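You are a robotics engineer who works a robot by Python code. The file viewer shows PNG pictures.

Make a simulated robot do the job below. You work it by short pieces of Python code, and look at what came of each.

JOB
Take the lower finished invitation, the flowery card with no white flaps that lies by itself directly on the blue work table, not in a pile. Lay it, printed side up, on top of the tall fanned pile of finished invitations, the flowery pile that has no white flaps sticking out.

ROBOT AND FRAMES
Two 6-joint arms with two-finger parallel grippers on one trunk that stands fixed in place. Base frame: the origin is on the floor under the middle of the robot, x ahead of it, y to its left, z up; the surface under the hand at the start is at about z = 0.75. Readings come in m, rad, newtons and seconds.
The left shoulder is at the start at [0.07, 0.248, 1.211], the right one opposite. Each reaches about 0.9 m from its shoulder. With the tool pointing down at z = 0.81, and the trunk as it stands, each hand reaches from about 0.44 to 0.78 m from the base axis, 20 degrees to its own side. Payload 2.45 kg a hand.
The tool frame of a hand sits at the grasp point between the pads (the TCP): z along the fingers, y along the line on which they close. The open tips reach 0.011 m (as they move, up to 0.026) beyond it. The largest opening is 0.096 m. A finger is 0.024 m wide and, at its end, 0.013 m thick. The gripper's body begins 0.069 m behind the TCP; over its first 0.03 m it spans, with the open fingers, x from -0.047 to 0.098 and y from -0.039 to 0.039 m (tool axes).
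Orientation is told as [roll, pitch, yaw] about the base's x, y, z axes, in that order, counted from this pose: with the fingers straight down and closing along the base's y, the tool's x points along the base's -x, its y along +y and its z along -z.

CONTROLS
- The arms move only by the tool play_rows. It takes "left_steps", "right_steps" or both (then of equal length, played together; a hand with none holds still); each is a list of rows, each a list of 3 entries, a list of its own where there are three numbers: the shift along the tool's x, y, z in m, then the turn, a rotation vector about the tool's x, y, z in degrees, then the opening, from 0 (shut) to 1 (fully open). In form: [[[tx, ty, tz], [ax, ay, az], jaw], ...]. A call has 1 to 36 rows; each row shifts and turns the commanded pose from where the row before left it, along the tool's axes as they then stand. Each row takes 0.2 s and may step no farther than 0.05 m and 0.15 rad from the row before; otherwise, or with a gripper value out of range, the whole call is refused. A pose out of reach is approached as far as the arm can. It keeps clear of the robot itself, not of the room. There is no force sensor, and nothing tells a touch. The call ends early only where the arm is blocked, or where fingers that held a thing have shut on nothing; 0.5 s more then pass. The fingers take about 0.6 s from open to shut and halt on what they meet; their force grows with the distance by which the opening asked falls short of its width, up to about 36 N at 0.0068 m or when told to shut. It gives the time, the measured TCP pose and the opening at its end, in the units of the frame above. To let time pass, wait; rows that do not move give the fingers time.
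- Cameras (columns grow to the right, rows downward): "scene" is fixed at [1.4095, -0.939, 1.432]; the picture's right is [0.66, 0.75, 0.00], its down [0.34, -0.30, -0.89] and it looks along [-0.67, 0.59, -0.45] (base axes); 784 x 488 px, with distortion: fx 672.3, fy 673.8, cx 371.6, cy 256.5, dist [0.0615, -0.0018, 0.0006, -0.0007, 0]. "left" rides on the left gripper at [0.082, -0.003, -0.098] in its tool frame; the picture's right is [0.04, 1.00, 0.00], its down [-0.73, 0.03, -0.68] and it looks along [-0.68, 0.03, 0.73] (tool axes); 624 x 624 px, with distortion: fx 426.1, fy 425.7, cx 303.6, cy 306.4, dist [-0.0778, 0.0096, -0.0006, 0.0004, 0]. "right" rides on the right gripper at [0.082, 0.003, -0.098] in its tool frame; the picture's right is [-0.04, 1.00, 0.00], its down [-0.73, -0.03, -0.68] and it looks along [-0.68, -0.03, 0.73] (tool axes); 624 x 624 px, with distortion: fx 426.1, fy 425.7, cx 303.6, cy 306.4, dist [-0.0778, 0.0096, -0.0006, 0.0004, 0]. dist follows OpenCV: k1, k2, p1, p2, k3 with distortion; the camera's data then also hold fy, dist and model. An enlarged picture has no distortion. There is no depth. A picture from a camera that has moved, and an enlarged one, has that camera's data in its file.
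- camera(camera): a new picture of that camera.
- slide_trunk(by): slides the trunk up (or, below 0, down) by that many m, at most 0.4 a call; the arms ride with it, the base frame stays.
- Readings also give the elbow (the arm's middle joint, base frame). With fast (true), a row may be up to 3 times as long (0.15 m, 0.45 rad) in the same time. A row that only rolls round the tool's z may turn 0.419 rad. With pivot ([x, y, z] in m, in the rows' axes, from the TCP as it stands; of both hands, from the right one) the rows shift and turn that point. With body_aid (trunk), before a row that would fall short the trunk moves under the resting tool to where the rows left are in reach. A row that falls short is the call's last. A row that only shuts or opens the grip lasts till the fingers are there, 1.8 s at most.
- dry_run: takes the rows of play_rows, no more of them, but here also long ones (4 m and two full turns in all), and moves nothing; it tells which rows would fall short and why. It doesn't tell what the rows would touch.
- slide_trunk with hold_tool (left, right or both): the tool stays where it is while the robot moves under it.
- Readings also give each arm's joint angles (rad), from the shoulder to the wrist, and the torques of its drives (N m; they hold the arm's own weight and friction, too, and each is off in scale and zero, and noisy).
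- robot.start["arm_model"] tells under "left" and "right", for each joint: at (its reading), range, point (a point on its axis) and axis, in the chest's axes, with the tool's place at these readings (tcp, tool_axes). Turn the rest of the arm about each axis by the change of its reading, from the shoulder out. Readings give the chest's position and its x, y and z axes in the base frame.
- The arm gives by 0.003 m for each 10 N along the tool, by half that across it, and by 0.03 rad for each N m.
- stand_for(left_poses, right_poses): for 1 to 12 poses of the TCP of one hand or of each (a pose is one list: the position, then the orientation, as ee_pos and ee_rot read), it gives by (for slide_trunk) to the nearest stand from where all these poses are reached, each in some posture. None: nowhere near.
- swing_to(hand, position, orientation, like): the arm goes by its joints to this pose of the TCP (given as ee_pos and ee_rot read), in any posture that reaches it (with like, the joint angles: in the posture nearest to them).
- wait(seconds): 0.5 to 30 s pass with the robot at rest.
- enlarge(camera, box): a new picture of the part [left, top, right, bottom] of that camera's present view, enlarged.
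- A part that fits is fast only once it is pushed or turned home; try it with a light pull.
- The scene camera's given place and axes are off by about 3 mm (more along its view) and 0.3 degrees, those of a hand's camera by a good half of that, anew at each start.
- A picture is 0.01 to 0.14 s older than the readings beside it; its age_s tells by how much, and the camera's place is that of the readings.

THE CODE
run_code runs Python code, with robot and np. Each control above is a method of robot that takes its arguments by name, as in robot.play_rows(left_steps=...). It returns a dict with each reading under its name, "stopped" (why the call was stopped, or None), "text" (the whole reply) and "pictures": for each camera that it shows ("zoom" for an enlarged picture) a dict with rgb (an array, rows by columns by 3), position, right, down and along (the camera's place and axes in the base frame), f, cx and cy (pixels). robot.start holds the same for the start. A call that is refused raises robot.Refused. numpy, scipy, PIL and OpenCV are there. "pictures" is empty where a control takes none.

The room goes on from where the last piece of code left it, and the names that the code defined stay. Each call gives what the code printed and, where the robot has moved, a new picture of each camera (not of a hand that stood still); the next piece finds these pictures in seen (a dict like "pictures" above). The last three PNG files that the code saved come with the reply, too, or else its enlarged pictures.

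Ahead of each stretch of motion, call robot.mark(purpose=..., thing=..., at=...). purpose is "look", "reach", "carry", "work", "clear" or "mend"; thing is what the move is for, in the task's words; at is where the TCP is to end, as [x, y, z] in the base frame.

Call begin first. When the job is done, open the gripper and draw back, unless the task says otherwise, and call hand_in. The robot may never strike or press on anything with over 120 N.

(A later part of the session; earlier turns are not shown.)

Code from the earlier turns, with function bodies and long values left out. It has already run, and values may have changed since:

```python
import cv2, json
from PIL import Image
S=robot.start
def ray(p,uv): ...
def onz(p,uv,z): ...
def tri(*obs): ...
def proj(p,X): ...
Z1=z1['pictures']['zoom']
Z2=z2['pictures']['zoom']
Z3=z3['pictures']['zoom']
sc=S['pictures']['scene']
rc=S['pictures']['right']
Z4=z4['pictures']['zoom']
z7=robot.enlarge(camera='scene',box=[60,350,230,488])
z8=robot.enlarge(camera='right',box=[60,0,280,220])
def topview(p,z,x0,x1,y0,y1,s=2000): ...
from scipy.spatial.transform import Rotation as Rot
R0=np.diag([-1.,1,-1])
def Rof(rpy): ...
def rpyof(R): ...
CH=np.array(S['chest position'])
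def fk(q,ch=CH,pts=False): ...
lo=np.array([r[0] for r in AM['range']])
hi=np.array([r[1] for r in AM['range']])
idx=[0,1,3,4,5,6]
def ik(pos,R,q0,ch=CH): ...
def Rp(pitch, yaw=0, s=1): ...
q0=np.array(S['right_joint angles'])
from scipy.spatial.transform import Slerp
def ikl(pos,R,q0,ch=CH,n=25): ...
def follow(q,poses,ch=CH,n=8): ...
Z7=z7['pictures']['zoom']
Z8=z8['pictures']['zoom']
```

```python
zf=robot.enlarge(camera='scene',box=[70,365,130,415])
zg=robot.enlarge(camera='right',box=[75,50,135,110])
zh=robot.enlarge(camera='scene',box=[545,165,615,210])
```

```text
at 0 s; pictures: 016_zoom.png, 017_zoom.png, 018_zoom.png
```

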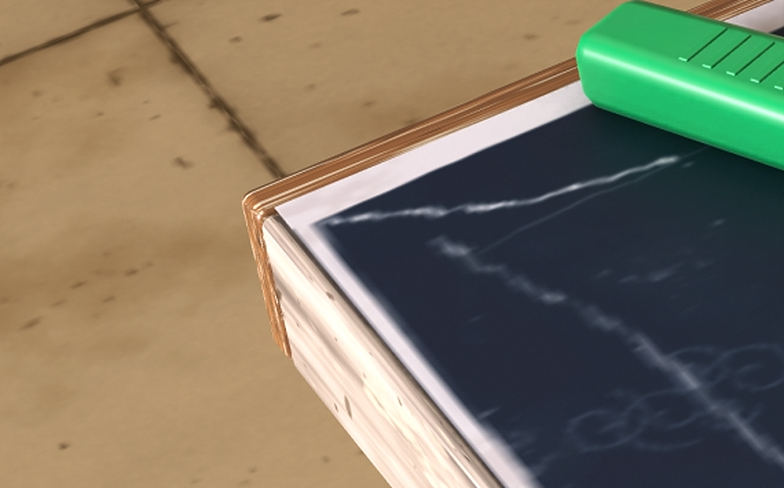

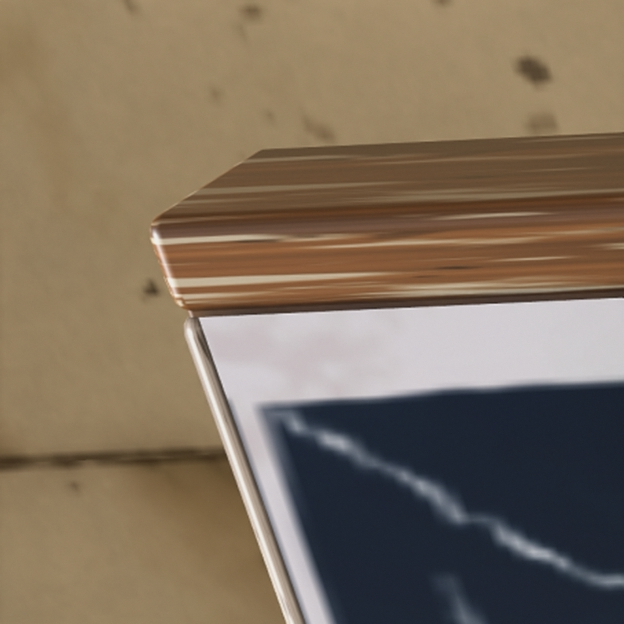

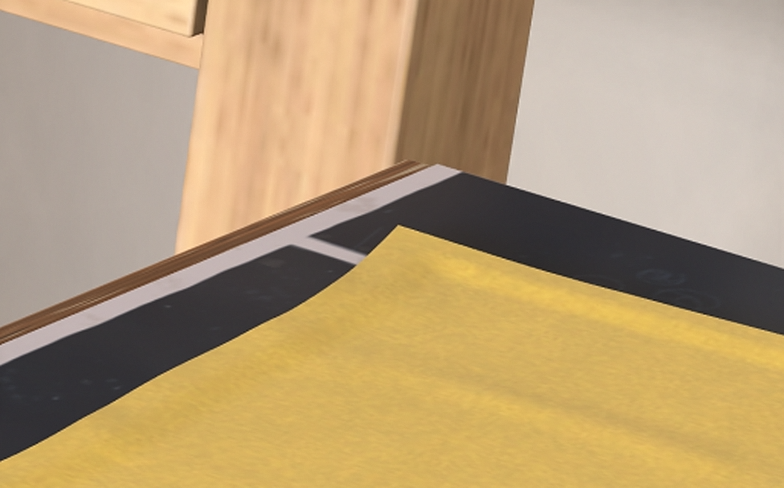

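```python
from scipy.interpolate import PchipInterpolator
from scipy.spatial.transform import RotationSpline
def smooth(poses,dp=0.035,dr=0.12,ease=True,nmin=2):
    P=np.array([p for p,_ in poses],float);Rs=Rot.from_matrix([r for _,r in poses])
    seg=[max(np.linalg.norm(P[i+1]-P[i])/dp,(Rs[i+1]*Rs[i].inv()).magnitude()/dr,1e-3) for i in range(len(P)-1)]
    T=np.r_[0,np.cumsum(seg)];fp=PchipInterpolator(T,P);sl=Slerp(T,Rs)
    n=max(nmin,int(np.ceil(T[-1]))+(2 if ease else 0))
    w=np.ones(n)
    if ease and n>=5: w[0]=w[-1]=0.35;w[1]=w[-2]=0.7
    ts=np.clip(np.cumsum(w)/w.sum()*T[-1],0,T[-1])
    return [(fp(t),sl(t).as_matrix()) for t in ts]
def torows(p0,Ra,path,jaw):
    rows=[];jaw=np.broadcast_to(jaw,len(path))
    for (p,R),j in zip(path,jaw):
        rows.append([(Ra.T@(p-p0)).round(6).tolist(),np.degrees(Rot.from_matrix(Ra.T@R).as_rotvec()).round(4).tolist(),float(j)]);p0,Ra=p,R
    return rows
def pose(r): return np.array(r['right_ee_pos']),Rof(r['right_ee_rot'])
def sim(q,path,ch,show=True):
    for p,R in path:
        q1,e=ikl(p,R,q,ch)
        if show: print(p.round(3),q1.round(2),round(e,4),'step',np.abs(q1-q).max().round(2),'elb',fk(q1,ch,True)[2][3].round(2))
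        q=q1
    return q
YAW=40;h=np.array([np.cos(np.radians(YAW)),np.sin(np.radians(YAW)),0])
ch=CH+np.array([0,0,-0.08])
p0,Ra=pose(S);p0=p0+[0,0,-0.08]
A=smooth([(p0,Ra),((0.54,-0.386,0.83),Rp(90,YAW))])
q=sim(q0,A,ch);print()
q=sim(q,smooth([A[-1],((0.54,-0.386,0.778),Rp(90,YAW)),((0.48,-0.386,0.778),Rp(90,YAW))]),ch);print()
g=np.array([0.394,-0.499,0.752])
Rx=lambda a:Rot.from_euler('x',a,degrees=True).as_matrix()
B=smooth([((0.48,-0.386,0.778),Rp(90,YAW)),((0.47,-0.40,0.805),Rx(8)@Rp(80,YAW)),((0.385,-0.48,0.80),Rp(35,YAW)),(g-0.05*h,Rp(0,YAW))])
q=sim(q,B,ch)
```

```text
[ 0.433 -0.485  1.012] [ 2.91  0.95  0.    1.94 -1.05 -1.14  0.36] 0.0 step 0.06 elb [ 0.15 -0.55  1.34]
[ 0.443 -0.476  0.996] [ 2.83  0.9   0.    1.94 -1.03 -1.05  0.44] 0.0 step 0.09 elb [ 0.17 -0.54  1.34]
[ 0.457 -0.464  0.972] [ 2.72  0.82  0.    1.93 -0.98 -0.93  0.54] 0.0 step 0.12 elb [ 0.2  -0.52  1.35]
[ 0.47  -0.451  0.949] [ 2.62  0.74  0.    1.91 -0.93 -0.82  0.64] 0.0 step 0.11 elb [ 0.24 -0.5   1.36]
[ 0.484 -0.438  0.925] [ 2.52  0.67  0.    1.89 -0.87 -0.72  0.73] 0.0 step 0.1 elb [ 0.27 -0.48  1.35]
[ 0.498 -0.425  0.902] [ 2.43  0.59  0.    1.86 -0.79 -0.64  0.81] 0.0 step 0.09 elb [ 0.3  -0.46  1.35]
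[ 0.512 -0.412  0.878] [ 2.34  0.52  0.    1.82 -0.71 -0.57  0.88] 0.0 step 0.09 elb [ 0.33 -0.44  1.33]
[ 0.526 -0.399  0.855] [ 2.26  0.46  0.    1.77 -0.61 -0.51  0.94] 0.0 step 0.1 elb [ 0.35 -0.41  1.32]
[ 0.535 -0.39   0.838] [ 2.2   0.41  0.    1.74 -0.53 -0.48  0.98] 0.0 step 0.07 elb [ 0.37 -0.4   1.31]
[ 0.54  -0.386  0.83 ] [ 2.17  0.39  0.    1.72 -0.5  -0.47  0.99] 0.0 step 0.04 elb [ 0.37 -0.39  1.3 ]

[ 0.54  -0.386  0.816] [ 2.14  0.39  0.    1.7  -0.49 -0.45  0.99] 0.0 step 0.03 elb [ 0.38 -0.39  1.29]
[ 0.54  -0.386  0.792] [ 2.08  0.38  0.    1.68 -0.47 -0.41  0.97] 0.0 step 0.06 elb [ 0.39 -0.39  1.27]
[ 0.54  -0.386  0.778] [ 2.04  0.37  0.    1.66 -0.46 -0.39  0.96] 0.0 step 0.03 elb [ 0.4  -0.39  1.26]
[ 0.52  -0.386  0.778] [ 2.07  0.4   0.    1.74 -0.58 -0.35  1.07] 0.0 step 0.12 elb [ 0.39 -0.39  1.27]
[ 0.494 -0.386  0.778] [ 2.1   0.44  0.    1.84 -0.79 -0.31  1.25] 0.0001 step 0.21 elb [ 0.38 -0.41  1.27]
[ 0.48  -0.386  0.778] [ 2.11  0.46  0.    1.89 -0.93 -0.29  1.38] 0.0 step 0.14 elb [ 0.37 -0.42  1.28]

[ 0.479 -0.387  0.783] [ 2.13  0.5   0.    1.9  -0.91 -0.28  1.33] 0.0 step 0.05 elb [ 0.37 -0.43  1.28]
[ 0.477 -0.391  0.793] [ 2.18  0.58  0.    1.92 -0.85 -0.27  1.22] 0.0 step 0.11 elb [ 0.35 -0.45  1.28]
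[ 0.473 -0.397  0.804] [ 2.23  0.71  0.    1.94 -0.76 -0.26  1.04] 0.0001 step 0.18 elb [ 0.31 -0.49  1.28]
[ 0.466 -0.405  0.805] [ 2.27  0.85  0.    1.96 -0.81 -0.23  0.98] 0.0 step 0.14 elb [ 0.28 -0.53  1.27]
[ 0.454 -0.416  0.805] [ 2.33  1.03  0.    2.   -1.08 -0.23  1.1 ] 0.0 step 0.27 elb [ 0.23 -0.57  1.24]
[ 0.439 -0.429  0.804] [ 2.48  1.34  0.    2.02 -1.36 -0.36  1.17] 0.0 step 0.3 elb [ 0.15 -0.61  1.18]
[ 0.422 -0.444  0.803] [ 2.62  1.63  0.    2.03 -1.56 -0.51  1.17] 0.0243 step 0.29 elb [ 0.09 -0.62  1.1 ]
[ 0.405 -0.459  0.802] [ 2.5   1.57  0.    1.98 -1.37 -0.31  0.98] 0.0456 step 0.2 elb [ 0.1  -0.62  1.11]
[ 0.391 -0.472  0.801] [ 2.42  1.6   0.    1.89 -0.68 -0.24  0.21] 0.0591 step 0.76 elb [ 0.09 -0.62  1.1 ]
[ 0.382 -0.484  0.799] [ 2.31  1.64  0.    1.72  0.2  -0.54 -0.74] 0.0524 step 0.95 elb [ 0.07 -0.62  1.09]
[ 0.375 -0.494  0.795] [ 2.15  1.57  0.    1.74  0.79 -0.6  -1.3 ] 0.0535 step 0.59 elb [ 0.09 -0.62  1.11]
[ 0.368 -0.504  0.787] [ 2.15  1.66  0.    1.65  0.59 -0.8  -1.15] 0.0281 step 0.2 elb [ 0.06 -0.62  1.09]
[ 0.363 -0.514  0.777] [ 2.12  1.69  0.    1.62  0.61 -0.9  -1.19] 0.0114 step 0.1 elb [ 0.05 -0.62  1.08]
[ 0.358 -0.522  0.765] [ 2.32  1.89  0.    1.5   0.3  -0.99 -0.96] 0.0 step 0.31 elb [ 0.   -0.6   1.03]
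[ 0.356 -0.528  0.756] [ 2.45  2.02  0.    1.4   0.15 -1.08 -0.86] 0.0 step 0.15 elb [-0.01 -0.59  0.99]
[ 0.356 -0.531  0.752] [ 2.5   2.07  0.    1.35  0.1  -1.13 -0.83] 0.0 step 0.06 elb [-0.01 -0.58  0.97]
at 0 s; pictures: none, as the robot has not moved
```

```python
def simq(q,path,ch):
    Q=[q];E=[]
    for p,R in path:
        q,e=ikl(np.array(p),R,q,ch);Q.append(q);E.append(e)
    return np.array(Q),max(E)
for yaw in (30,35,40):
  h=np.array([np.cos(np.radians(yaw)),np.sin(np.radians(yaw)),0])
  for dz in (-0.02,-0.035,-0.05):
   for lean in (12,20):
    ch=CH+np.array([0,0,dz]);p0,Ra=pose(S);p0=p0+[0,0,dz]
    Q,e=simq(q0,smooth([(p0,Ra),((0.54,-0.386,0.79),Rp(90,yaw)),((0.48,-0.386,0.778),Rp(90,yaw))]),ch)
    B=smooth([((0.48,-0.386,0.778),Rp(90,yaw)),((0.48,-0.40,0.797),Rx(lean)@Rp(82,yaw)),((0.45,-0.44,0.80),Rx(lean/2)@Rp(45,yaw)),((0.375,-0.51,0.795),Rp(15,yaw)),(g-0.045*h,Rp(0,yaw))])
    Q,e=simq(Q[-1],B,ch)
    C=smooth([B[-1],(g,Rp(0,yaw)),((0.41,-0.497,0.79),Rp(0,yaw)),((0.49,-0.49,0.885),Rp(0,yaw)),((0.725,-0.447,0.88),Rp(0,yaw)),((0.725,-0.447,0.86),Rp(0,yaw))])
    Q2,e2=simq(Q[-1],C,ch)
    print(yaw,dz,lean,'B e',round(e,4),'maxq1',Q[:,1].max().round(2),'min|q5|',np.abs(Q[:,5]).min().round(2),'step',np.abs(np.diff(Q,axis=0)).max().round(2),Q[-1].round(2),'| C',round(e2,4),Q2[:,1].max().round(2),Q2[-1].round(2))
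```

```text
30 -0.02 12 B e 0.0 maxq1 1.35 min|q5| 0.14 step 0.74 [ 1.03  0.87  0.    1.29  1.81 -1.99 -1.55] | C 0.0001 1.11 [ 1.39  0.52  0.    0.83  2.07 -1.35 -1.02]
30 -0.02 20 B e 0.0 maxq1 1.33 min|q5| 0.17 step 0.51 [ 1.03  0.87  0.    1.29  1.81 -1.99 -1.55] | C 0.0001 1.11 [ 1.39  0.52  0.    0.83  2.07 -1.35 -1.02]
30 -0.035 12 B e 0.0073 maxq1 1.65 min|q5| 0.11 step 0.78 [ 1.09  0.92  0.    1.35  1.74 -1.95 -1.58] | C 0.0001 1.18 [ 1.45  0.53  0.    0.9   2.04 -1.35 -1.04]
30 -0.035 20 B e 0.0024 maxq1 2.22 min|q5| 0.19 step 0.46 [ 2.54  2.22  0.    1.35  0.1  -1.   -0.91] | C 0.0001 2.61 [ 3.66  2.61  0.    0.9  -1.05 -0.85 -0.1 ]
30 -0.05 12 B e 0.0224 maxq1 1.68 min|q5| 0.08 step 0.93 [ 1.16  0.97  0.    1.4   1.67 -1.91 -1.61] | C 0.0001 1.27 [ 1.5   0.55  0.    0.96  2.02 -1.34 -1.06]
30 -0.05 20 B e 0.0194 maxq1 2.17 min|q5| 0.21 step 0.58 [ 2.49  2.17  0.    1.4   0.18 -0.98 -0.95] | C 0.0001 2.59 [ 3.65  2.59  0.    0.96 -1.07 -0.83 -0.04]
35 -0.02 12 B e 0.0001 maxq1 1.32 min|q5| 0.16 step 0.57 [ 1.01  0.87  0.    1.21  1.75 -1.98 -1.51] | C 0.0001 1.09 [ 1.33  0.52  0.    0.69  2.   -1.38 -0.91]
35 -0.02 20 B e 0.0001 maxq1 1.29 min|q5| 0.17 step 0.5 [ 1.01  0.87  0.    1.21  1.75 -1.98 -1.51] | C 0.0001 1.09 [ 1.33  0.52  0.    0.69  2.   -1.38 -0.91]
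35 -0.035 12 B e 0.0003 maxq1 2.22 min|q5| 0.15 step 0.57 [ 2.6   2.22  0.    1.27 -0.02 -1.09 -0.81] | C 0.0001 2.6 [ 3.74  2.6   0.    0.77 -1.05 -1.   -0.15]
35 -0.035 20 B e 0.0001 maxq1 1.46 min|q5| 0.19 step 0.45 [ 1.08  0.92  0.    1.27  1.68 -1.95 -1.54] | C 0.0001 1.16 [ 1.39  0.54  0.    0.77  1.97 -1.38 -0.94]
35 -0.05 12 B e 0.0194 maxq1 2.18 min|q5| 0.13 step 0.56 [ 2.55  2.18  0.    1.33  0.06 -1.07 -0.85] | C 0.0001 2.59 [ 3.72  2.59  0.    0.84 -1.07 -0.97 -0.09]
35 -0.05 20 B e 0.0139 maxq1 1.57 min|q5| 0.22 step 0.49 [ 1.15  0.97  0.    1.33  1.61 -1.91 -1.56] | C 0.0001 1.24 [ 1.45  0.55  0.    0.84  1.94 -1.38 -0.96]
40 -0.02 12 B e 0.0001 maxq1 1.28 min|q5| 0.16 step 0.52 [ 1.    0.87  0.    1.12  1.7  -1.99 -1.47] | C 0.0001 1.07 [ 1.23  0.52  0.    0.47  1.95 -1.41 -0.77]
40 -0.02 20 B e 0.0001 maxq1 1.26 min|q5| 0.17 step 0.49 [ 1.    0.87  0.    1.12  1.7  -1.99 -1.47] | C 0.0001 1.07 [ 1.23  0.52  0.    0.47  1.95 -1.41 -0.77]
40 -0.035 12 B e 0.0001 maxq1 1.42 min|q5| 0.19 step 0.46 [ 1.07  0.91  0.    1.18  1.62 -1.96 -1.49] | C 0.0001 1.13 [ 1.31  0.53  0.    0.59  1.92 -1.42 -0.82]
40 -0.035 20 B e 0.0001 maxq1 1.38 min|q5| 0.2 step 0.45 [ 1.07  0.91  0.    1.18  1.62 -1.96 -1.49] | C 0.0001 1.13 [ 1.31  0.53  0.    0.59  1.92 -1.42 -0.82]
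40 -0.05 12 B e 0.0117 maxq1 2.18 min|q5| 0.18 step 0.55 [ 2.63  2.18  0.    1.24 -0.07 -1.17 -0.75] | C 0.0001 2.59 [ 3.81  2.59  0.    0.68 -1.08 -1.12 -0.14]
40 -0.05 20 B e 0.0079 maxq1 2.18 min|q5| 0.22 step 0.4 [ 2.63  2.18  0.    1.24 -0.07 -1.17 -0.75] | C 0.0001 2.59 [ 3.81  2.59  0.    0.68 -1.08 -1.12 -0.14]
at 0 s; pictures: none, as the robot has not moved
```

```python
YAW=36;h=np.array([np.cos(np.radians(YAW)),np.sin(np.radians(YAW)),0])
p0,Ra=pose(S)
A=smooth([(p0,Ra),((0.535,-0.386,0.83),R0)])
A2=smooth([A[-1],((0.535,-0.386,0.778),R0),((0.475,-0.386,0.778),R0)],ease=False)
Q,e=simq(q0,A+A2,CH);print(Q[-1],e)
pre=g-0.05*h+[0,0,0.06]
def turnpath(pa,Ra_,pre,lean=22):
    Rb=Rp(0,YAW);sl=Slerp([0,1],Rot.from_matrix([Ra_,Rb]))
    return smooth([(pa,Ra_),(pa+[0,0,0.016],Ra_),((pa[0],-0.40,0.803),Rx(lean*0.6)@sl(0.12).as_matrix()),((0.45,-0.44,0.812),Rx(lean*0.6)@sl(0.5).as_matrix()),(pre,Rb)],dp=0.03,dr=0.11)
B=turnpath(A2[-1][0],R0,pre)
q=sim(Q[-1],B,CH)
rows=torows(p0,Ra,A+A2+B,0.5);print(len(rows))
print(robot.dry_run(right_steps=rows)['text'])
```

```text
[ 1.8909  0.4155  0.      1.7778 -0.972  -0.1544  0.5699] 2.8190851342290626e-05
[ 0.475 -0.386  0.79 ] [ 1.92  0.42  0.    1.8  -0.99 -0.17  0.58] 0.0 step 0.03 elb [ 0.4 -0.4  1.3]
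[ 0.475 -0.386  0.796] [ 1.94  0.46  0.    1.81 -0.79 -0.16  0.37] 0.0 step 0.21 elb [ 0.39 -0.41  1.3 ]
[ 0.475 -0.389  0.799] [ 1.96  0.53  0.    1.79 -0.3  -0.16 -0.16] 0.0 step 0.53 elb [ 0.38 -0.44  1.3 ]
[ 0.475 -0.393  0.801] [ 1.96  0.6   0.    1.77  0.1  -0.21 -0.6 ] 0.0 step 0.43 elb [ 0.37 -0.46  1.3 ]
[ 0.475 -0.397  0.802] [ 1.95  0.66  0.    1.73  0.34 -0.29 -0.86] 0.0 step 0.26 elb [ 0.36 -0.48  1.29]
[ 0.475 -0.402  0.804] [ 1.94  0.72  0.    1.7   0.49 -0.37 -1.02] 0.0001 step 0.16 elb [ 0.35 -0.49  1.28]
[ 0.473 -0.406  0.806] [ 1.93  0.77  0.    1.69  0.62 -0.43 -1.14] 0.0 step 0.13 elb [ 0.33 -0.51  1.28]
[ 0.471 -0.412  0.807] [ 1.92  0.83  0.    1.68  0.71 -0.5  -1.24] 0.0 step 0.1 elb [ 0.32 -0.53  1.27]
[ 0.467 -0.418  0.809] [ 1.91  0.88  0.    1.66  0.79 -0.57 -1.31] 0.0 step 0.08 elb [ 0.31 -0.54  1.26]
[ 0.462 -0.424  0.811] [ 1.88  0.93  0.    1.64  0.86 -0.66 -1.36] 0.0 step 0.09 elb [ 0.29 -0.55  1.25]
[ 0.457 -0.431  0.812] [ 1.85  0.97  0.    1.62  0.92 -0.76 -1.41] 0.0 step 0.1 elb [ 0.28 -0.56  1.24]
[ 0.451 -0.439  0.812] [ 1.8   1.    0.    1.59  0.99 -0.86 -1.44] 0.0 step 0.11 elb [ 0.28 -0.56  1.23]
[ 0.444 -0.448  0.812] [ 1.75  1.02  0.    1.57  1.06 -0.97 -1.5 ] 0.0 step 0.11 elb [ 0.27 -0.57  1.21]
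[ 0.434 -0.458  0.812] [ 1.69  1.04  0.    1.54  1.13 -1.09 -1.54] 0.0 step 0.12 elb [ 0.26 -0.57  1.2 ]
[ 0.422 -0.47   0.812] [ 1.61  1.06  0.    1.52  1.2  -1.23 -1.57] 0.0 step 0.13 elb [ 0.26 -0.57  1.19]
[ 0.407 -0.483  0.812] [ 1.52  1.06  0.    1.48  1.28 -1.38 -1.59] 0.0 step 0.15 elb [ 0.25 -0.58  1.17]
[ 0.391 -0.497  0.812] [ 1.42  1.05  0.    1.44  1.35 -1.54 -1.6 ] 0.0 step 0.16 elb [ 0.25 -0.57  1.15]
[ 0.373 -0.512  0.812] [ 1.31  1.03  0.    1.4   1.44 -1.71 -1.59] 0.0 step 0.17 elb [ 0.25 -0.57  1.13]
[ 0.36  -0.523  0.812] [ 1.23  1.01  0.    1.36  1.51 -1.83 -1.57] 0.0 step 0.12 elb [ 0.25 -0.57  1.12]
[ 0.354 -0.528  0.812] [ 1.19  1.    0.    1.34  1.55 -1.89 -1.56] 0.0 step 0.06 elb [ 0.25 -0.56  1.11]
35
every row is in reach
at 0 s; pictures: scene
```

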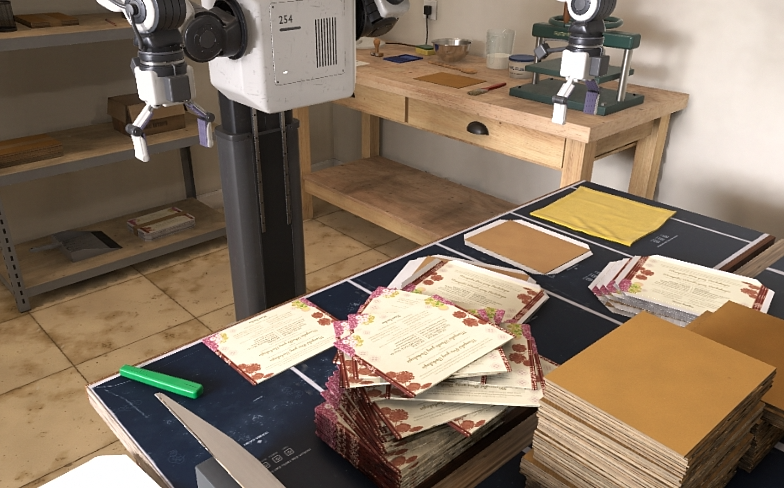

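```python
tgt=[0.535,-0.386,0.81]
A=smooth([pose(S),(tgt,R0)])
robot.mark(purpose='reach',thing='the lower finished invitation',at=[0.535,-0.386,0.776])
r=robot.play_rows(right_steps=torows(*pose(S),A,np.maximum(0.45,np.linspace(0.93,0.3,len(A)))))
print(r['text']);r1=r
```

```text
time_s: 3.9
left_ee_pos: [0.6791, 0.2477, 1.073]
left_ee_rot: [0.002, 0.001, 0.0]
left_gripper_width: 0.096
left_joint angles: [2.215, 0.0, 0.0, 1.166, -0.002, -1.045, 0.0]
left_joint torques: [21.81, 1.34, -0.83, -6.84, -0.15, -0.22, -0.37]
left_elbow: [0.3882, 0.2497, 1.4142]
right_ee_pos: [0.5338, -0.3846, 0.8114]
right_ee_rot: [0.002, 0.0, 0.002]
right_gripper_width: 0.0421
right_joint angles: [1.944, 0.367, 0.0, 1.648, -0.449, -0.298, 0.089]
right_joint torques: [17.06, -3.16, -0.7, -5.1, -0.08, 0.07, -0.01]
right_elbow: [0.409, -0.3824, 1.3072]
right joints allow a turn about the tool's z of: [2.967, -3.142]
trunk travel left (down, up): [-0.695, 0.145]
chest position: [0.0056, -0.0008, 1.2103]
chest axes: [[1.0, 0.0, -0.0046], [0.0, 1.0, 0.0007], [0.0046, -0.0007, 1.0]]
at 4 s; pictures: scene, right
```

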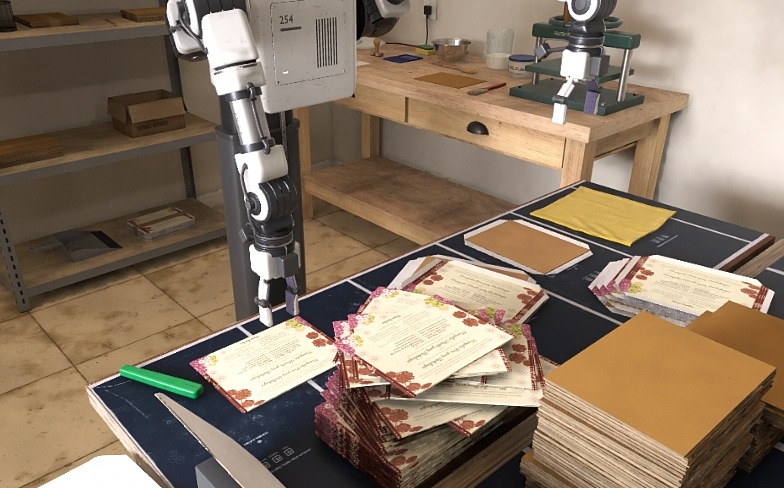

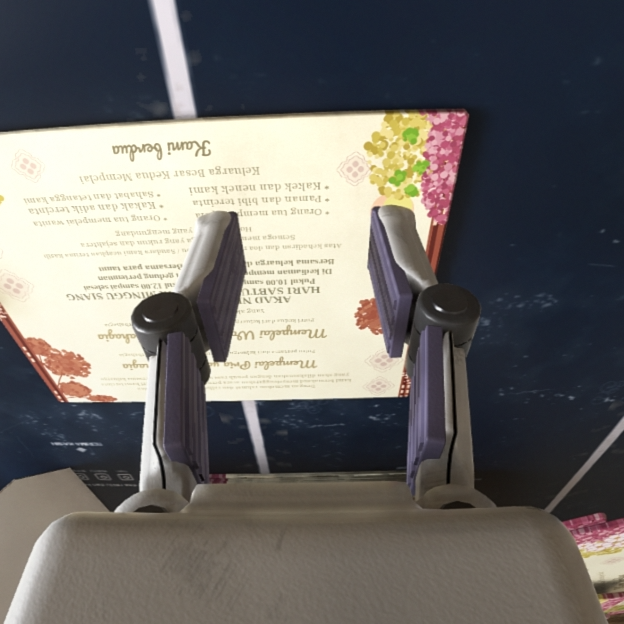

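```python
P1=seen['right'];SC1=seen['scene']
zi=robot.enlarge(camera='scene',box=[170,290,370,420]);ZI=zi['pictures']['zoom']
for uv in [(468,110),(408,397),(60,402)]: print(onz(P1,uv,0.753))
for uv in [(191,361),(296,316),(243,412)]: print(onz(SC1,uv,0.753))
d=np.abs(SC1['rgb'].astype(int)-sc['rgb'].astype(int)).sum(2)
Image.fromarray(np.clip(d*2,0,255).astype(np.uint8)).save('diff.png')
Image.fromarray(ZI['rgb']).save('zi.png')
c=robot.camera(camera='right');Image.fromarray(c['pictures']['right']['rgb']).save('r.png');print(c['text'][:100])
```

```text
[ 0.504  -0.3243  0.753 ]
[ 0.679  -0.3241  0.753 ]
[ 0.6771 -0.5512  0.753 ]
[ 0.4989 -0.5398  0.753 ]
[ 0.5011 -0.3227  0.753 ]
[ 0.671  -0.5447  0.753 ]
taken
at 4 s; pictures: diff.png, zi.png, r.png
```

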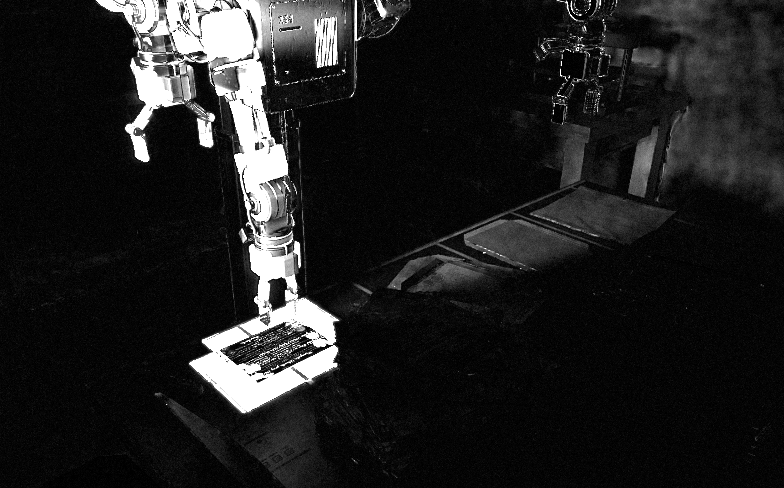

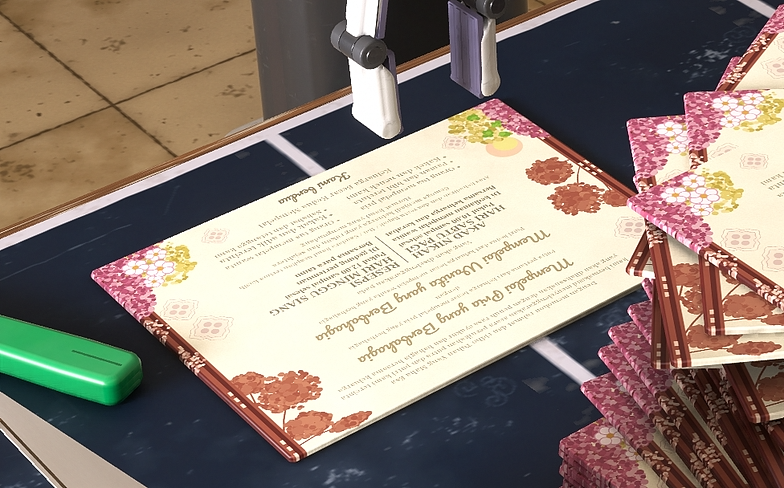

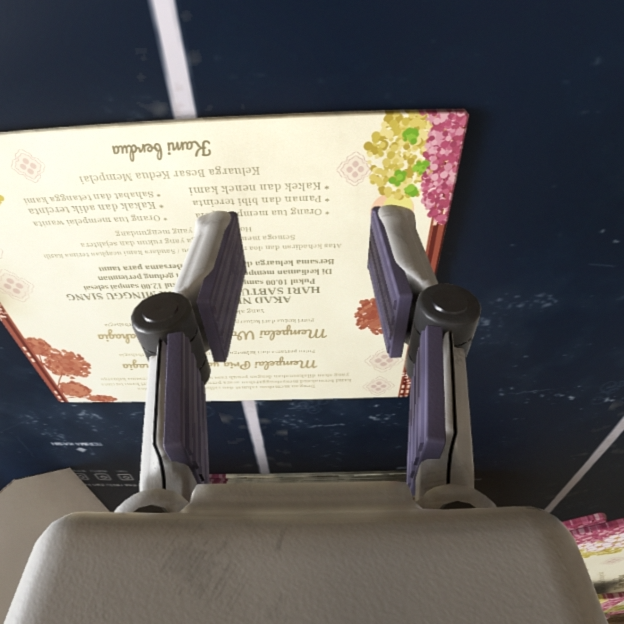

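```python
def match(pa,pb,za_,zb_,boxa,boxb,s=3000):
    a=topview(pa,za_,*boxa,s=s);b=topview(pb,zb_,*boxb,s=s)
    sift=cv2.SIFT_create(contrastThreshold=0.02)
    ka,da=sift.detectAndCompute(cv2.cvtColor(a,cv2.COLOR_RGB2GRAY),None);kb,db=sift.detectAndCompute(cv2.cvtColor(b,cv2.COLOR_RGB2GRAY),None)
    m=[x for x,y in cv2.BFMatcher().knnMatch(da,db,k=2) if x.distance<0.75*y.distance]
    A_=np.float32([ka[x.queryIdx].pt for x in m]);B_=np.float32([kb[x.trainIdx].pt for x in m])
    H,inl=cv2.findHomography(A_,B_,cv2.RANSAC,2.0);inl=inl.ravel()>0
    w=lambda pts,box,z:np.stack([box[1]-pts[:,1]/s,box[3]-pts[:,0]/s,np.full(len(pts),z)],1)
    return proj(pa,w(A_[inl],boxa,za_)).T,proj(pb,w(B_[inl],boxb,zb_)).T
ua,ub=match(Z3,P1,0.753,0.753,(0.445,0.635,-0.51,-0.265),(0.495,0.685,-0.56,-0.315));print(len(ua))
for z in (0.750,0.753,0.756,0.759):
    a=np.array([onz(Z3,u,z)[:2] for u in ua]);b=np.array([onz(P1,u,z)[:2] for u in ub])
    M=np.linalg.lstsq(np.c_[a-a.mean(0)],b-b.mean(0),rcond=None)[0];print(z,M.ravel(),b.mean(0)-a.mean(0))
for uv in [(51,141),(558,120),(69,469),(461,457)]: print(onz(Z3,uv,0.754))
zj=robot.enlarge(camera='right',box=[170,170,450,450]);ZJ=zj['pictures']['zoom']
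zk=robot.enlarge(camera='scene',box=[225,255,345,330]);ZK=zk['pictures']['zoom']
```

```text
635
0.75 [ 1.0244 -0.0021  0.0018  1.021 ] [ 0.0519 -0.0503]
0.753 [ 1.012  -0.0021  0.0018  1.0087] [ 0.051  -0.0489]
0.756 [ 0.9995 -0.002   0.0018  0.9962] [ 0.0501 -0.0475]
0.759 [ 0.9867 -0.002   0.0018  0.9835] [ 0.0491 -0.0461]
[ 0.4529 -0.5014  0.754 ]
[ 0.454  -0.2764  0.754 ]
[ 0.6236 -0.5011  0.754 ]
[ 0.6253 -0.2762  0.754 ]
at 4 s; pictures: 025_zoom.png, 026_zoom.png
```

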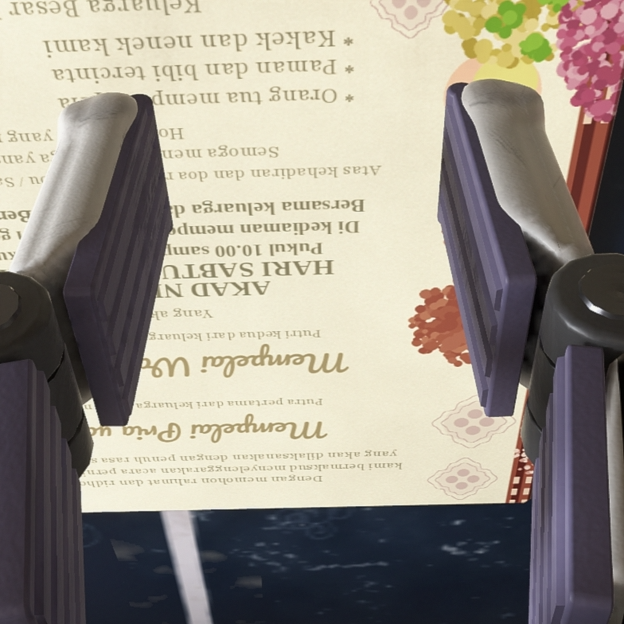

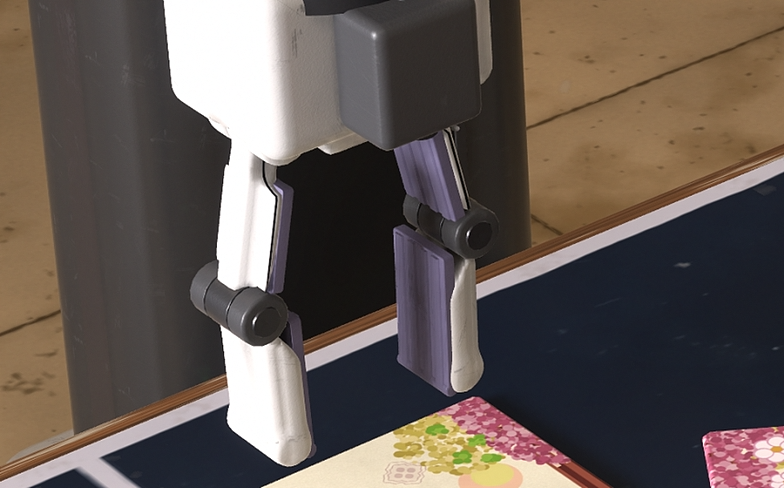

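```python
p,R=pose(r1)
for uv in [(150,96),(450,86)]:
    o,v=ray(ZJ,uv);o=R.T@(o-p);v=R.T@v
    print(o+v*(0.011-o[0])/v[0])
for uv in [(468,110),(408,397),(60,402)]: print(onz(P1,uv,0.755))
o,v=ray(ZK,(447,394));print(o+v*(p[0]+0.011-o[0])/v[0],o+v*(p[1]+0.021-o[1])/v[1])
```

```text
[ 0.011  -0.0218  0.0237]
[0.011  0.0227 0.0233]
[ 0.5033 -0.325   0.755 ]
[ 0.6761 -0.3249  0.755 ]
[ 0.6743 -0.549   0.755 ]
[ 0.5448 -0.3575  0.7888] [ 0.5539 -0.3636  0.7955]
at 4 s; pictures: none, as the robot has not moved
```

```python
tgt=[0.592,-0.437,0.776]
A=smooth([pose(r),((0.584,-0.430,0.796),R0),((0.592,-0.437,0.786),R0),(tgt,R0)],dp=0.018)
robot.mark(purpose='reach',thing='the lower finished invitation',at=tgt)
r=robot.play_rows(right_steps=torows(*pose(r),A,0.45))
def show(r):
    for k in ('stopped','time_s','right_ee_pos','right_ee_rot','right_gripper_width','right_joint angles','right_joint torques','chest position'): print(k,r[k])
show(r);r2=r
```

```text
stopped None
time_s 5.9
right_ee_pos [0.5918, -0.4379, 0.7795]
right_ee_rot [-0.003, 0.0, -0.002]
right_gripper_width 0.0421
right_joint angles [1.761, 0.386, 0.0, 1.253, -0.15, -0.494, -0.248]
right_joint torques [17.26, -3.2, -0.78, -7.18, 0.01, 0.38, 0.03]
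chest position [0.0052, -0.0007, 1.2103]
at 6 s; pictures: scene, right
```

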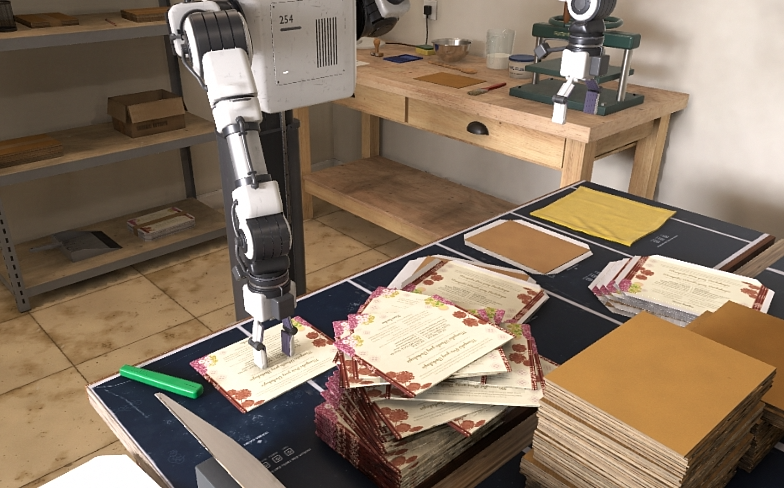

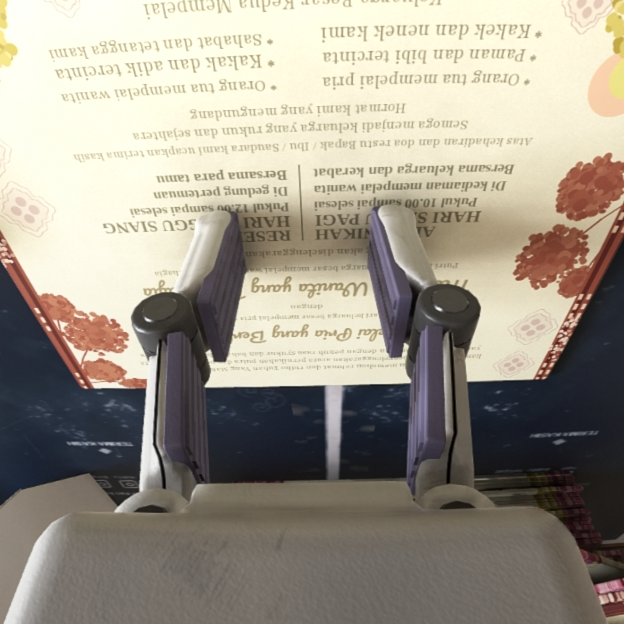

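```python
P2=seen['right']
bx=(0.495,0.685,-0.56,-0.315)
ua,ub=match(P1,P2,0.755,0.755,bx,bx)
X=np.array([tri((P1,a),(P2,b))[0] for a,b in zip(ua,ub)]);print(len(X),np.median(X[:,2]))
for z in (0.750,0.753,0.756,0.759):
    a=np.array([onz(P1,u,z)[:2] for u in ua]);b=np.array([onz(P2,u,z)[:2] for u in ub])
    M=np.linalg.lstsq(np.c_[a-a.mean(0)],b-b.mean(0),rcond=None)[0];print(z,M.ravel(),b.mean(0)-a.mean(0))
_=robot.enlarge(camera='scene',box=[225,310,335,380])
_=robot.enlarge(camera='right',box=[170,150,450,430])
```

```text
217 0.7589997948569126
0.75 [ 0.9997 -0.001   0.001   1.0023] [-0.0035  0.0017]
0.753 [ 0.9945 -0.001   0.001   0.9971] [-0.0028  0.0008]
0.756 [ 0.9891 -0.001   0.001   0.9916] [-0.0021  0.    ]
0.759 [ 0.9834 -0.001   0.001   0.986 ] [-0.0014 -0.0008]
at 6 s; pictures: 029_zoom.png, 030_zoom.png
```

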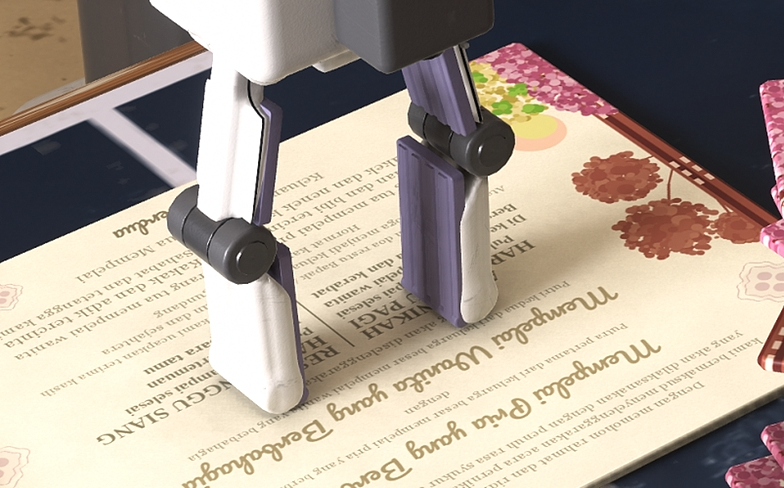

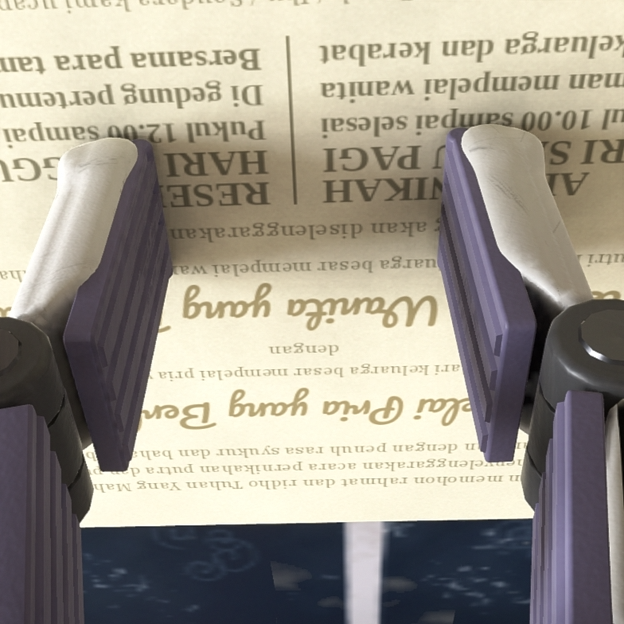

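```python
p,R=pose(r)
robot.mark(purpose='work',thing='the lower finished invitation',at=[0.483,-0.41,0.777])
A=smooth([(p,R),(p+[-0.002,0.0005,-0.001],R),(p+[-0.05,0.0125,-0.001],R)],dp=0.014)
r=robot.play_rows(right_steps=torows(p,R,A,0.45));show(r);r3=r
```

```text
stopped None
time_s 7.5
right_ee_pos [0.5433, -0.4259, 0.7785]
right_ee_rot [-0.001, -0.006, -0.001]
right_gripper_width 0.0427
right_joint angles [1.838, 0.422, 0.0, 1.496, -0.339, -0.328, -0.087]
right_joint torques [14.71, -1.35, -0.71, -2.35, -0.15, -0.39, -0.02]
chest position [0.0052, -0.0005, 1.2103]
at 8 s; pictures: scene, right
```

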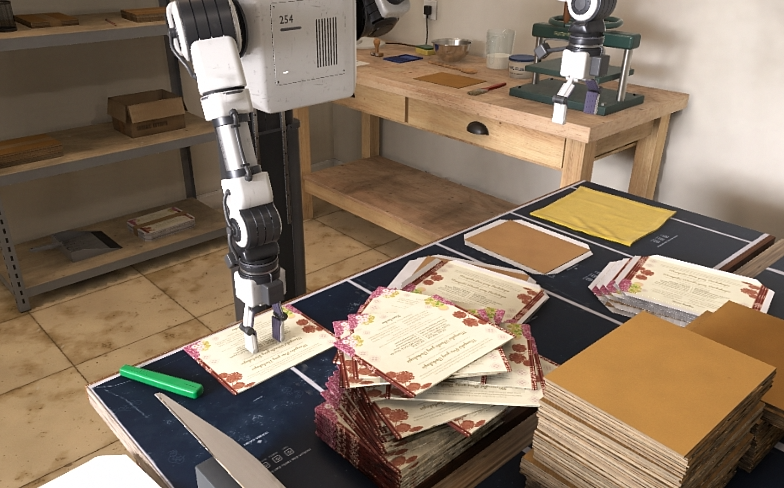

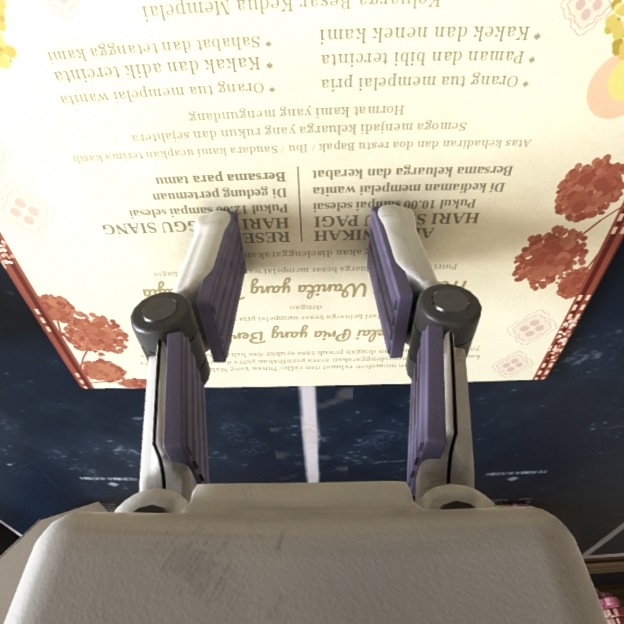

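```python
p,R=pose(r)
A=smooth([(p,R),(p+[-0.061,0.015,-0.0003],R)],dp=0.016)
r=robot.play_rows(right_steps=torows(p,R,A,0.45));show(r);r4=r
zl=robot.enlarge(camera='scene',box=[150,265,350,395]);ZL=zl['pictures']['zoom']
```

```text
stopped None
time_s 9.1
right_ee_pos [0.4831, -0.412, 0.7774]
right_ee_rot [-0.001, -0.004, -0.001]
right_gripper_width 0.0427
right_joint angles [1.897, 0.475, 0.0, 1.738, -0.901, -0.187, 0.438]
right_joint torques [13.52, -4.04, -0.81, -1.76, 0.04, -0.02, 0.03]
chest position [0.0037, -0.0004, 1.2107]
at 9 s; pictures: scene, right, 034_zoom.png
```

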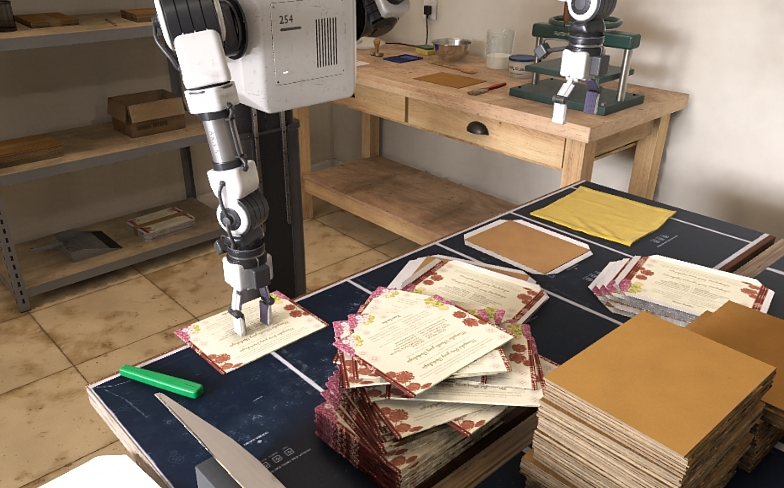

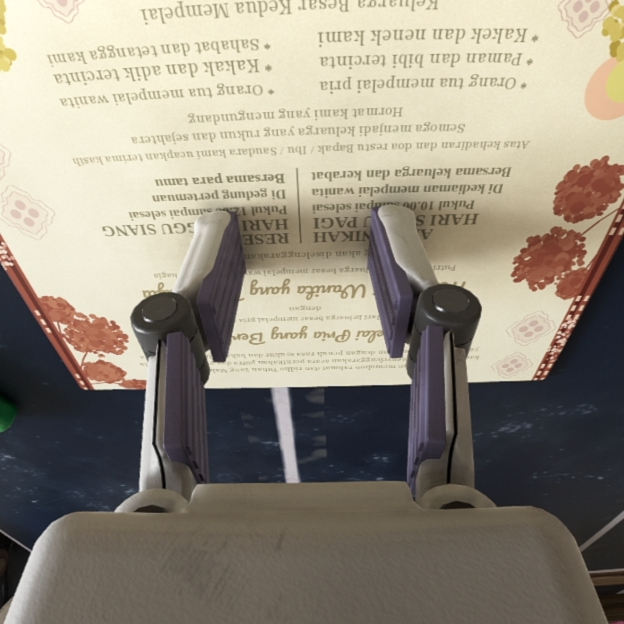

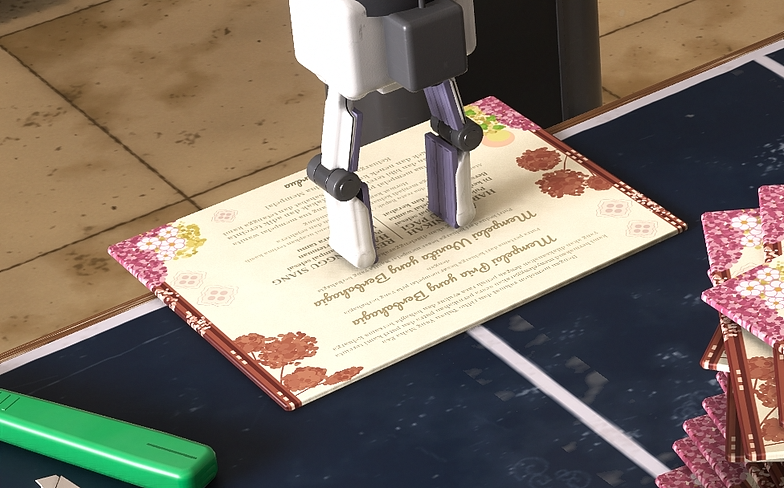

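```python
for uv in [(108,249),(491,96),(687,225),(292,406)]: print(onz(ZL,uv,0.7535))
print('start corner by scene',onz(Z1,(98,260),0.7535))
P4=seen['right']
for uv in [(82,388),(543,381)]: print(onz(P4,uv,0.7535))
corner=np.array([0.394,-0.523,0.752])
YAW=38;h=np.array([np.cos(np.radians(YAW)),np.sin(np.radians(YAW)),0]);lft=np.array([-h[1],h[0],0])
pre=corner-0.045*h+[0,0,0.06]
p,R=pose(r)
Rb=Rp(0,YAW);sl=Slerp([0,1],Rot.from_matrix([R,Rb]))
B=smooth([(p,R),(p+[0,0,0.02],R),((0.483,-0.425,0.808),Rx(13)@sl(0.10).as_matrix()),((0.455,-0.465,0.815),Rx(12)@sl(0.5).as_matrix()),(pre,Rb)],dp=0.025,dr=0.115)
q=sim(np.array(r['right_joint angles']),B,CH)
rowsB=torows(p,R,B,0.45)
print(robot.dry_run(right_steps=rowsB)['text'])
```

```text
[ 0.3975 -0.5186  0.7535]
[ 0.3972 -0.2947  0.7535]
[ 0.5674 -0.2956  0.7535]
[ 0.5669 -0.5171  0.7535]
start corner by scene [ 0.4535 -0.4944  0.7535]
[ 0.5667 -0.5249  0.7535]
[ 0.5699 -0.2986  0.7535]
[ 0.483 -0.412  0.788] [ 1.92  0.48  0.    1.74 -0.85 -0.21  0.39] 0.0 step 0.05 elb [ 0.39 -0.42  1.29]
[ 0.483 -0.412  0.799] [ 1.95  0.5   0.    1.75 -0.79 -0.22  0.31] 0.0 step 0.07 elb [ 0.39 -0.43  1.3 ]
[ 0.483 -0.414  0.803] [ 1.96  0.57  0.    1.74 -0.38 -0.23 -0.13] 0.0 step 0.44 elb [ 0.37 -0.45  1.3 ]
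[ 0.483 -0.419  0.806] [ 1.97  0.64  0.    1.7  -0.04 -0.28 -0.5 ] 0.0 step 0.37 elb [ 0.36 -0.47  1.3 ]
[ 0.483 -0.424  0.808] [ 1.96  0.7   0.    1.66  0.19 -0.37 -0.75] 0.0 step 0.25 elb [ 0.35 -0.49  1.29]
[ 0.482 -0.428  0.809] [ 1.95  0.76  0.    1.63  0.35 -0.43 -0.92] 0.0001 step 0.17 elb [ 0.33 -0.51  1.28]
[ 0.48  -0.434  0.811] [ 1.94  0.82  0.    1.62  0.49 -0.49 -1.05] 0.0 step 0.14 elb [ 0.32 -0.52  1.27]
[ 0.476 -0.439  0.812] [ 1.93  0.87  0.    1.6   0.6  -0.56 -1.15] 0.0 step 0.11 elb [ 0.31 -0.54  1.27]
[ 0.471 -0.446  0.814] [ 1.9   0.93  0.    1.58  0.69 -0.65 -1.23] 0.0 step 0.09 elb [ 0.29 -0.55  1.26]
[ 0.465 -0.453  0.814] [ 1.87  0.97  0.    1.55  0.78 -0.74 -1.29] 0.0 step 0.09 elb [ 0.28 -0.56  1.24]
[ 0.459 -0.46   0.815] [ 1.83  1.    0.    1.52  0.86 -0.85 -1.34] 0.0 step 0.11 elb [ 0.27 -0.56  1.23]
[ 0.452 -0.469  0.815] [ 1.77  1.03  0.    1.49  0.95 -0.96 -1.4 ] 0.0 step 0.12 elb [ 0.27 -0.57  1.22]
[ 0.442 -0.479  0.815] [ 1.71  1.05  0.    1.47  1.04 -1.09 -1.45] 0.0 step 0.12 elb [ 0.26 -0.57  1.21]
[ 0.429 -0.491  0.815] [ 1.63  1.06  0.    1.43  1.13 -1.23 -1.49] 0.0 step 0.14 elb [ 0.25 -0.58  1.19]
[ 0.414 -0.504  0.814] [ 1.53  1.06  0.    1.39  1.22 -1.38 -1.51] 0.0 step 0.16 elb [ 0.25 -0.58  1.17]
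[ 0.398 -0.518  0.814] [ 1.42  1.05  0.    1.35  1.31 -1.55 -1.52] 0.0 step 0.17 elb [ 0.25 -0.57  1.15]
[ 0.379 -0.534  0.813] [ 1.29  1.03  0.    1.29  1.42 -1.73 -1.51] 0.0 step 0.18 elb [ 0.25 -0.57  1.13]
[ 0.366 -0.545  0.812] [ 1.2   1.01  0.    1.24  1.51 -1.86 -1.49] 0.0 step 0.13 elb [ 0.25 -0.57  1.11]
[ 0.359 -0.551  0.812] [ 1.15  1.    0.    1.22  1.56 -1.92 -1.47] 0.0 step 0.06 elb [ 0.24 -0.56  1.1 ]
every row is in reach
at 9 s; pictures: scene
```

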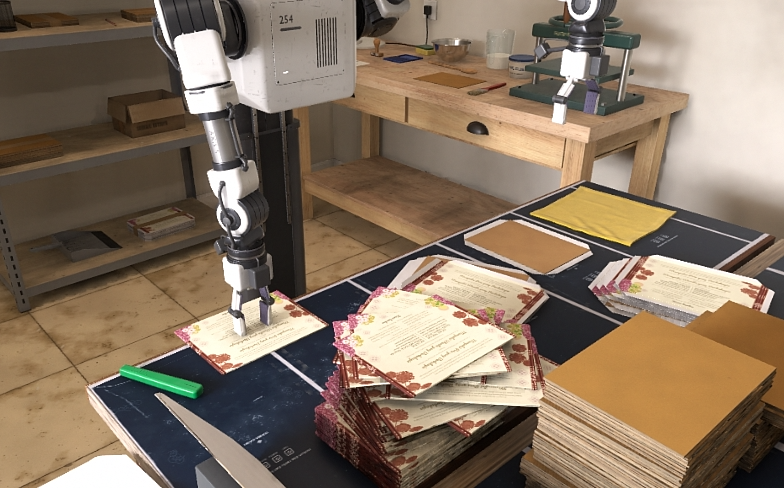

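```python
pts=np.array([[x,y,z] for x in (-0.047,0.115) for y in (-0.04,0.04) for z in (-0.069,-0.14)]+[[x,y,0.024] for x in (-0.012,0.012) for y in (-0.035,0.035)]+[[x,y,-0.03] for x in (-0.018,0.018) for y in (-0.042,0.042)])
mz=[(pp+pts@RR.T)[:,2].min() for pp,RR in B];print(np.round(mz,3))
assert min(mz)>0.76
robot.mark(purpose='reach',thing='the lower finished invitation',at=[0.396,-0.521,0.752])
r=robot.play_rows(right_steps=rowsB);show(r);r5=r
```

```text
[0.764 0.774 0.775 0.774 0.773 0.772 0.771 0.771 0.771 0.771 0.772 0.772
 0.772 0.773 0.773 0.775 0.774 0.771 0.77 ]
stopped None
time_s 14.2
right_ee_pos [0.3577, -0.5488, 0.8111]
right_ee_rot [1.57, -0.001, -0.909]
right_gripper_width 0.0426
right_joint angles [1.159, 1.005, 0.0, 1.244, 1.545, -1.92, -1.494]
right_joint torques [8.72, 9.99, -0.85, -2.92, -0.07, -0.88, 0.04]
chest position [0.004, -0.0025, 1.2116]
at 14 s; pictures: scene, right
```

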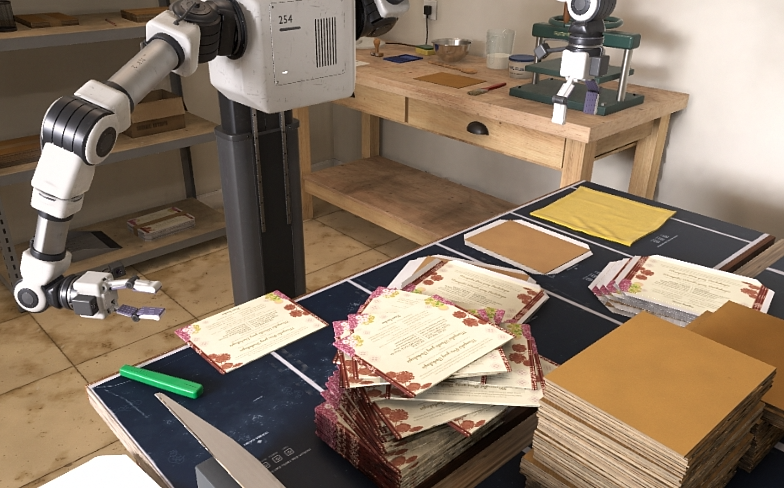

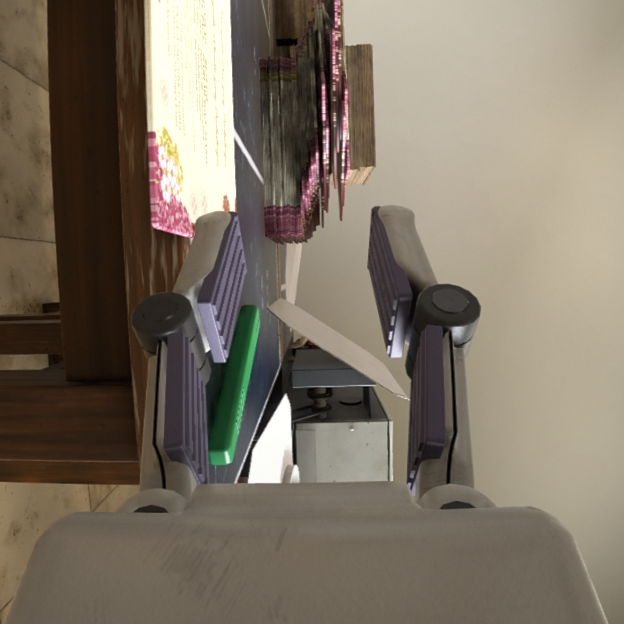

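```python
P5=seen['right']
zm=robot.enlarge(camera='right',box=[120,150,240,270]);ZM=zm['pictures']['zoom']
zn=robot.enlarge(camera='right',box=[240,110,390,260]);ZN=zn['pictures']['zoom']
zo=robot.enlarge(camera='scene',box=[80,250,280,380]);ZO=zo['pictures']['zoom']
print(onz(P5,(154,227),0.7535))
```

```text
[ 0.3903 -0.5253  0.7535]
at 14 s; pictures: 040_zoom.png, 041_zoom.png, 042_zoom.png
```

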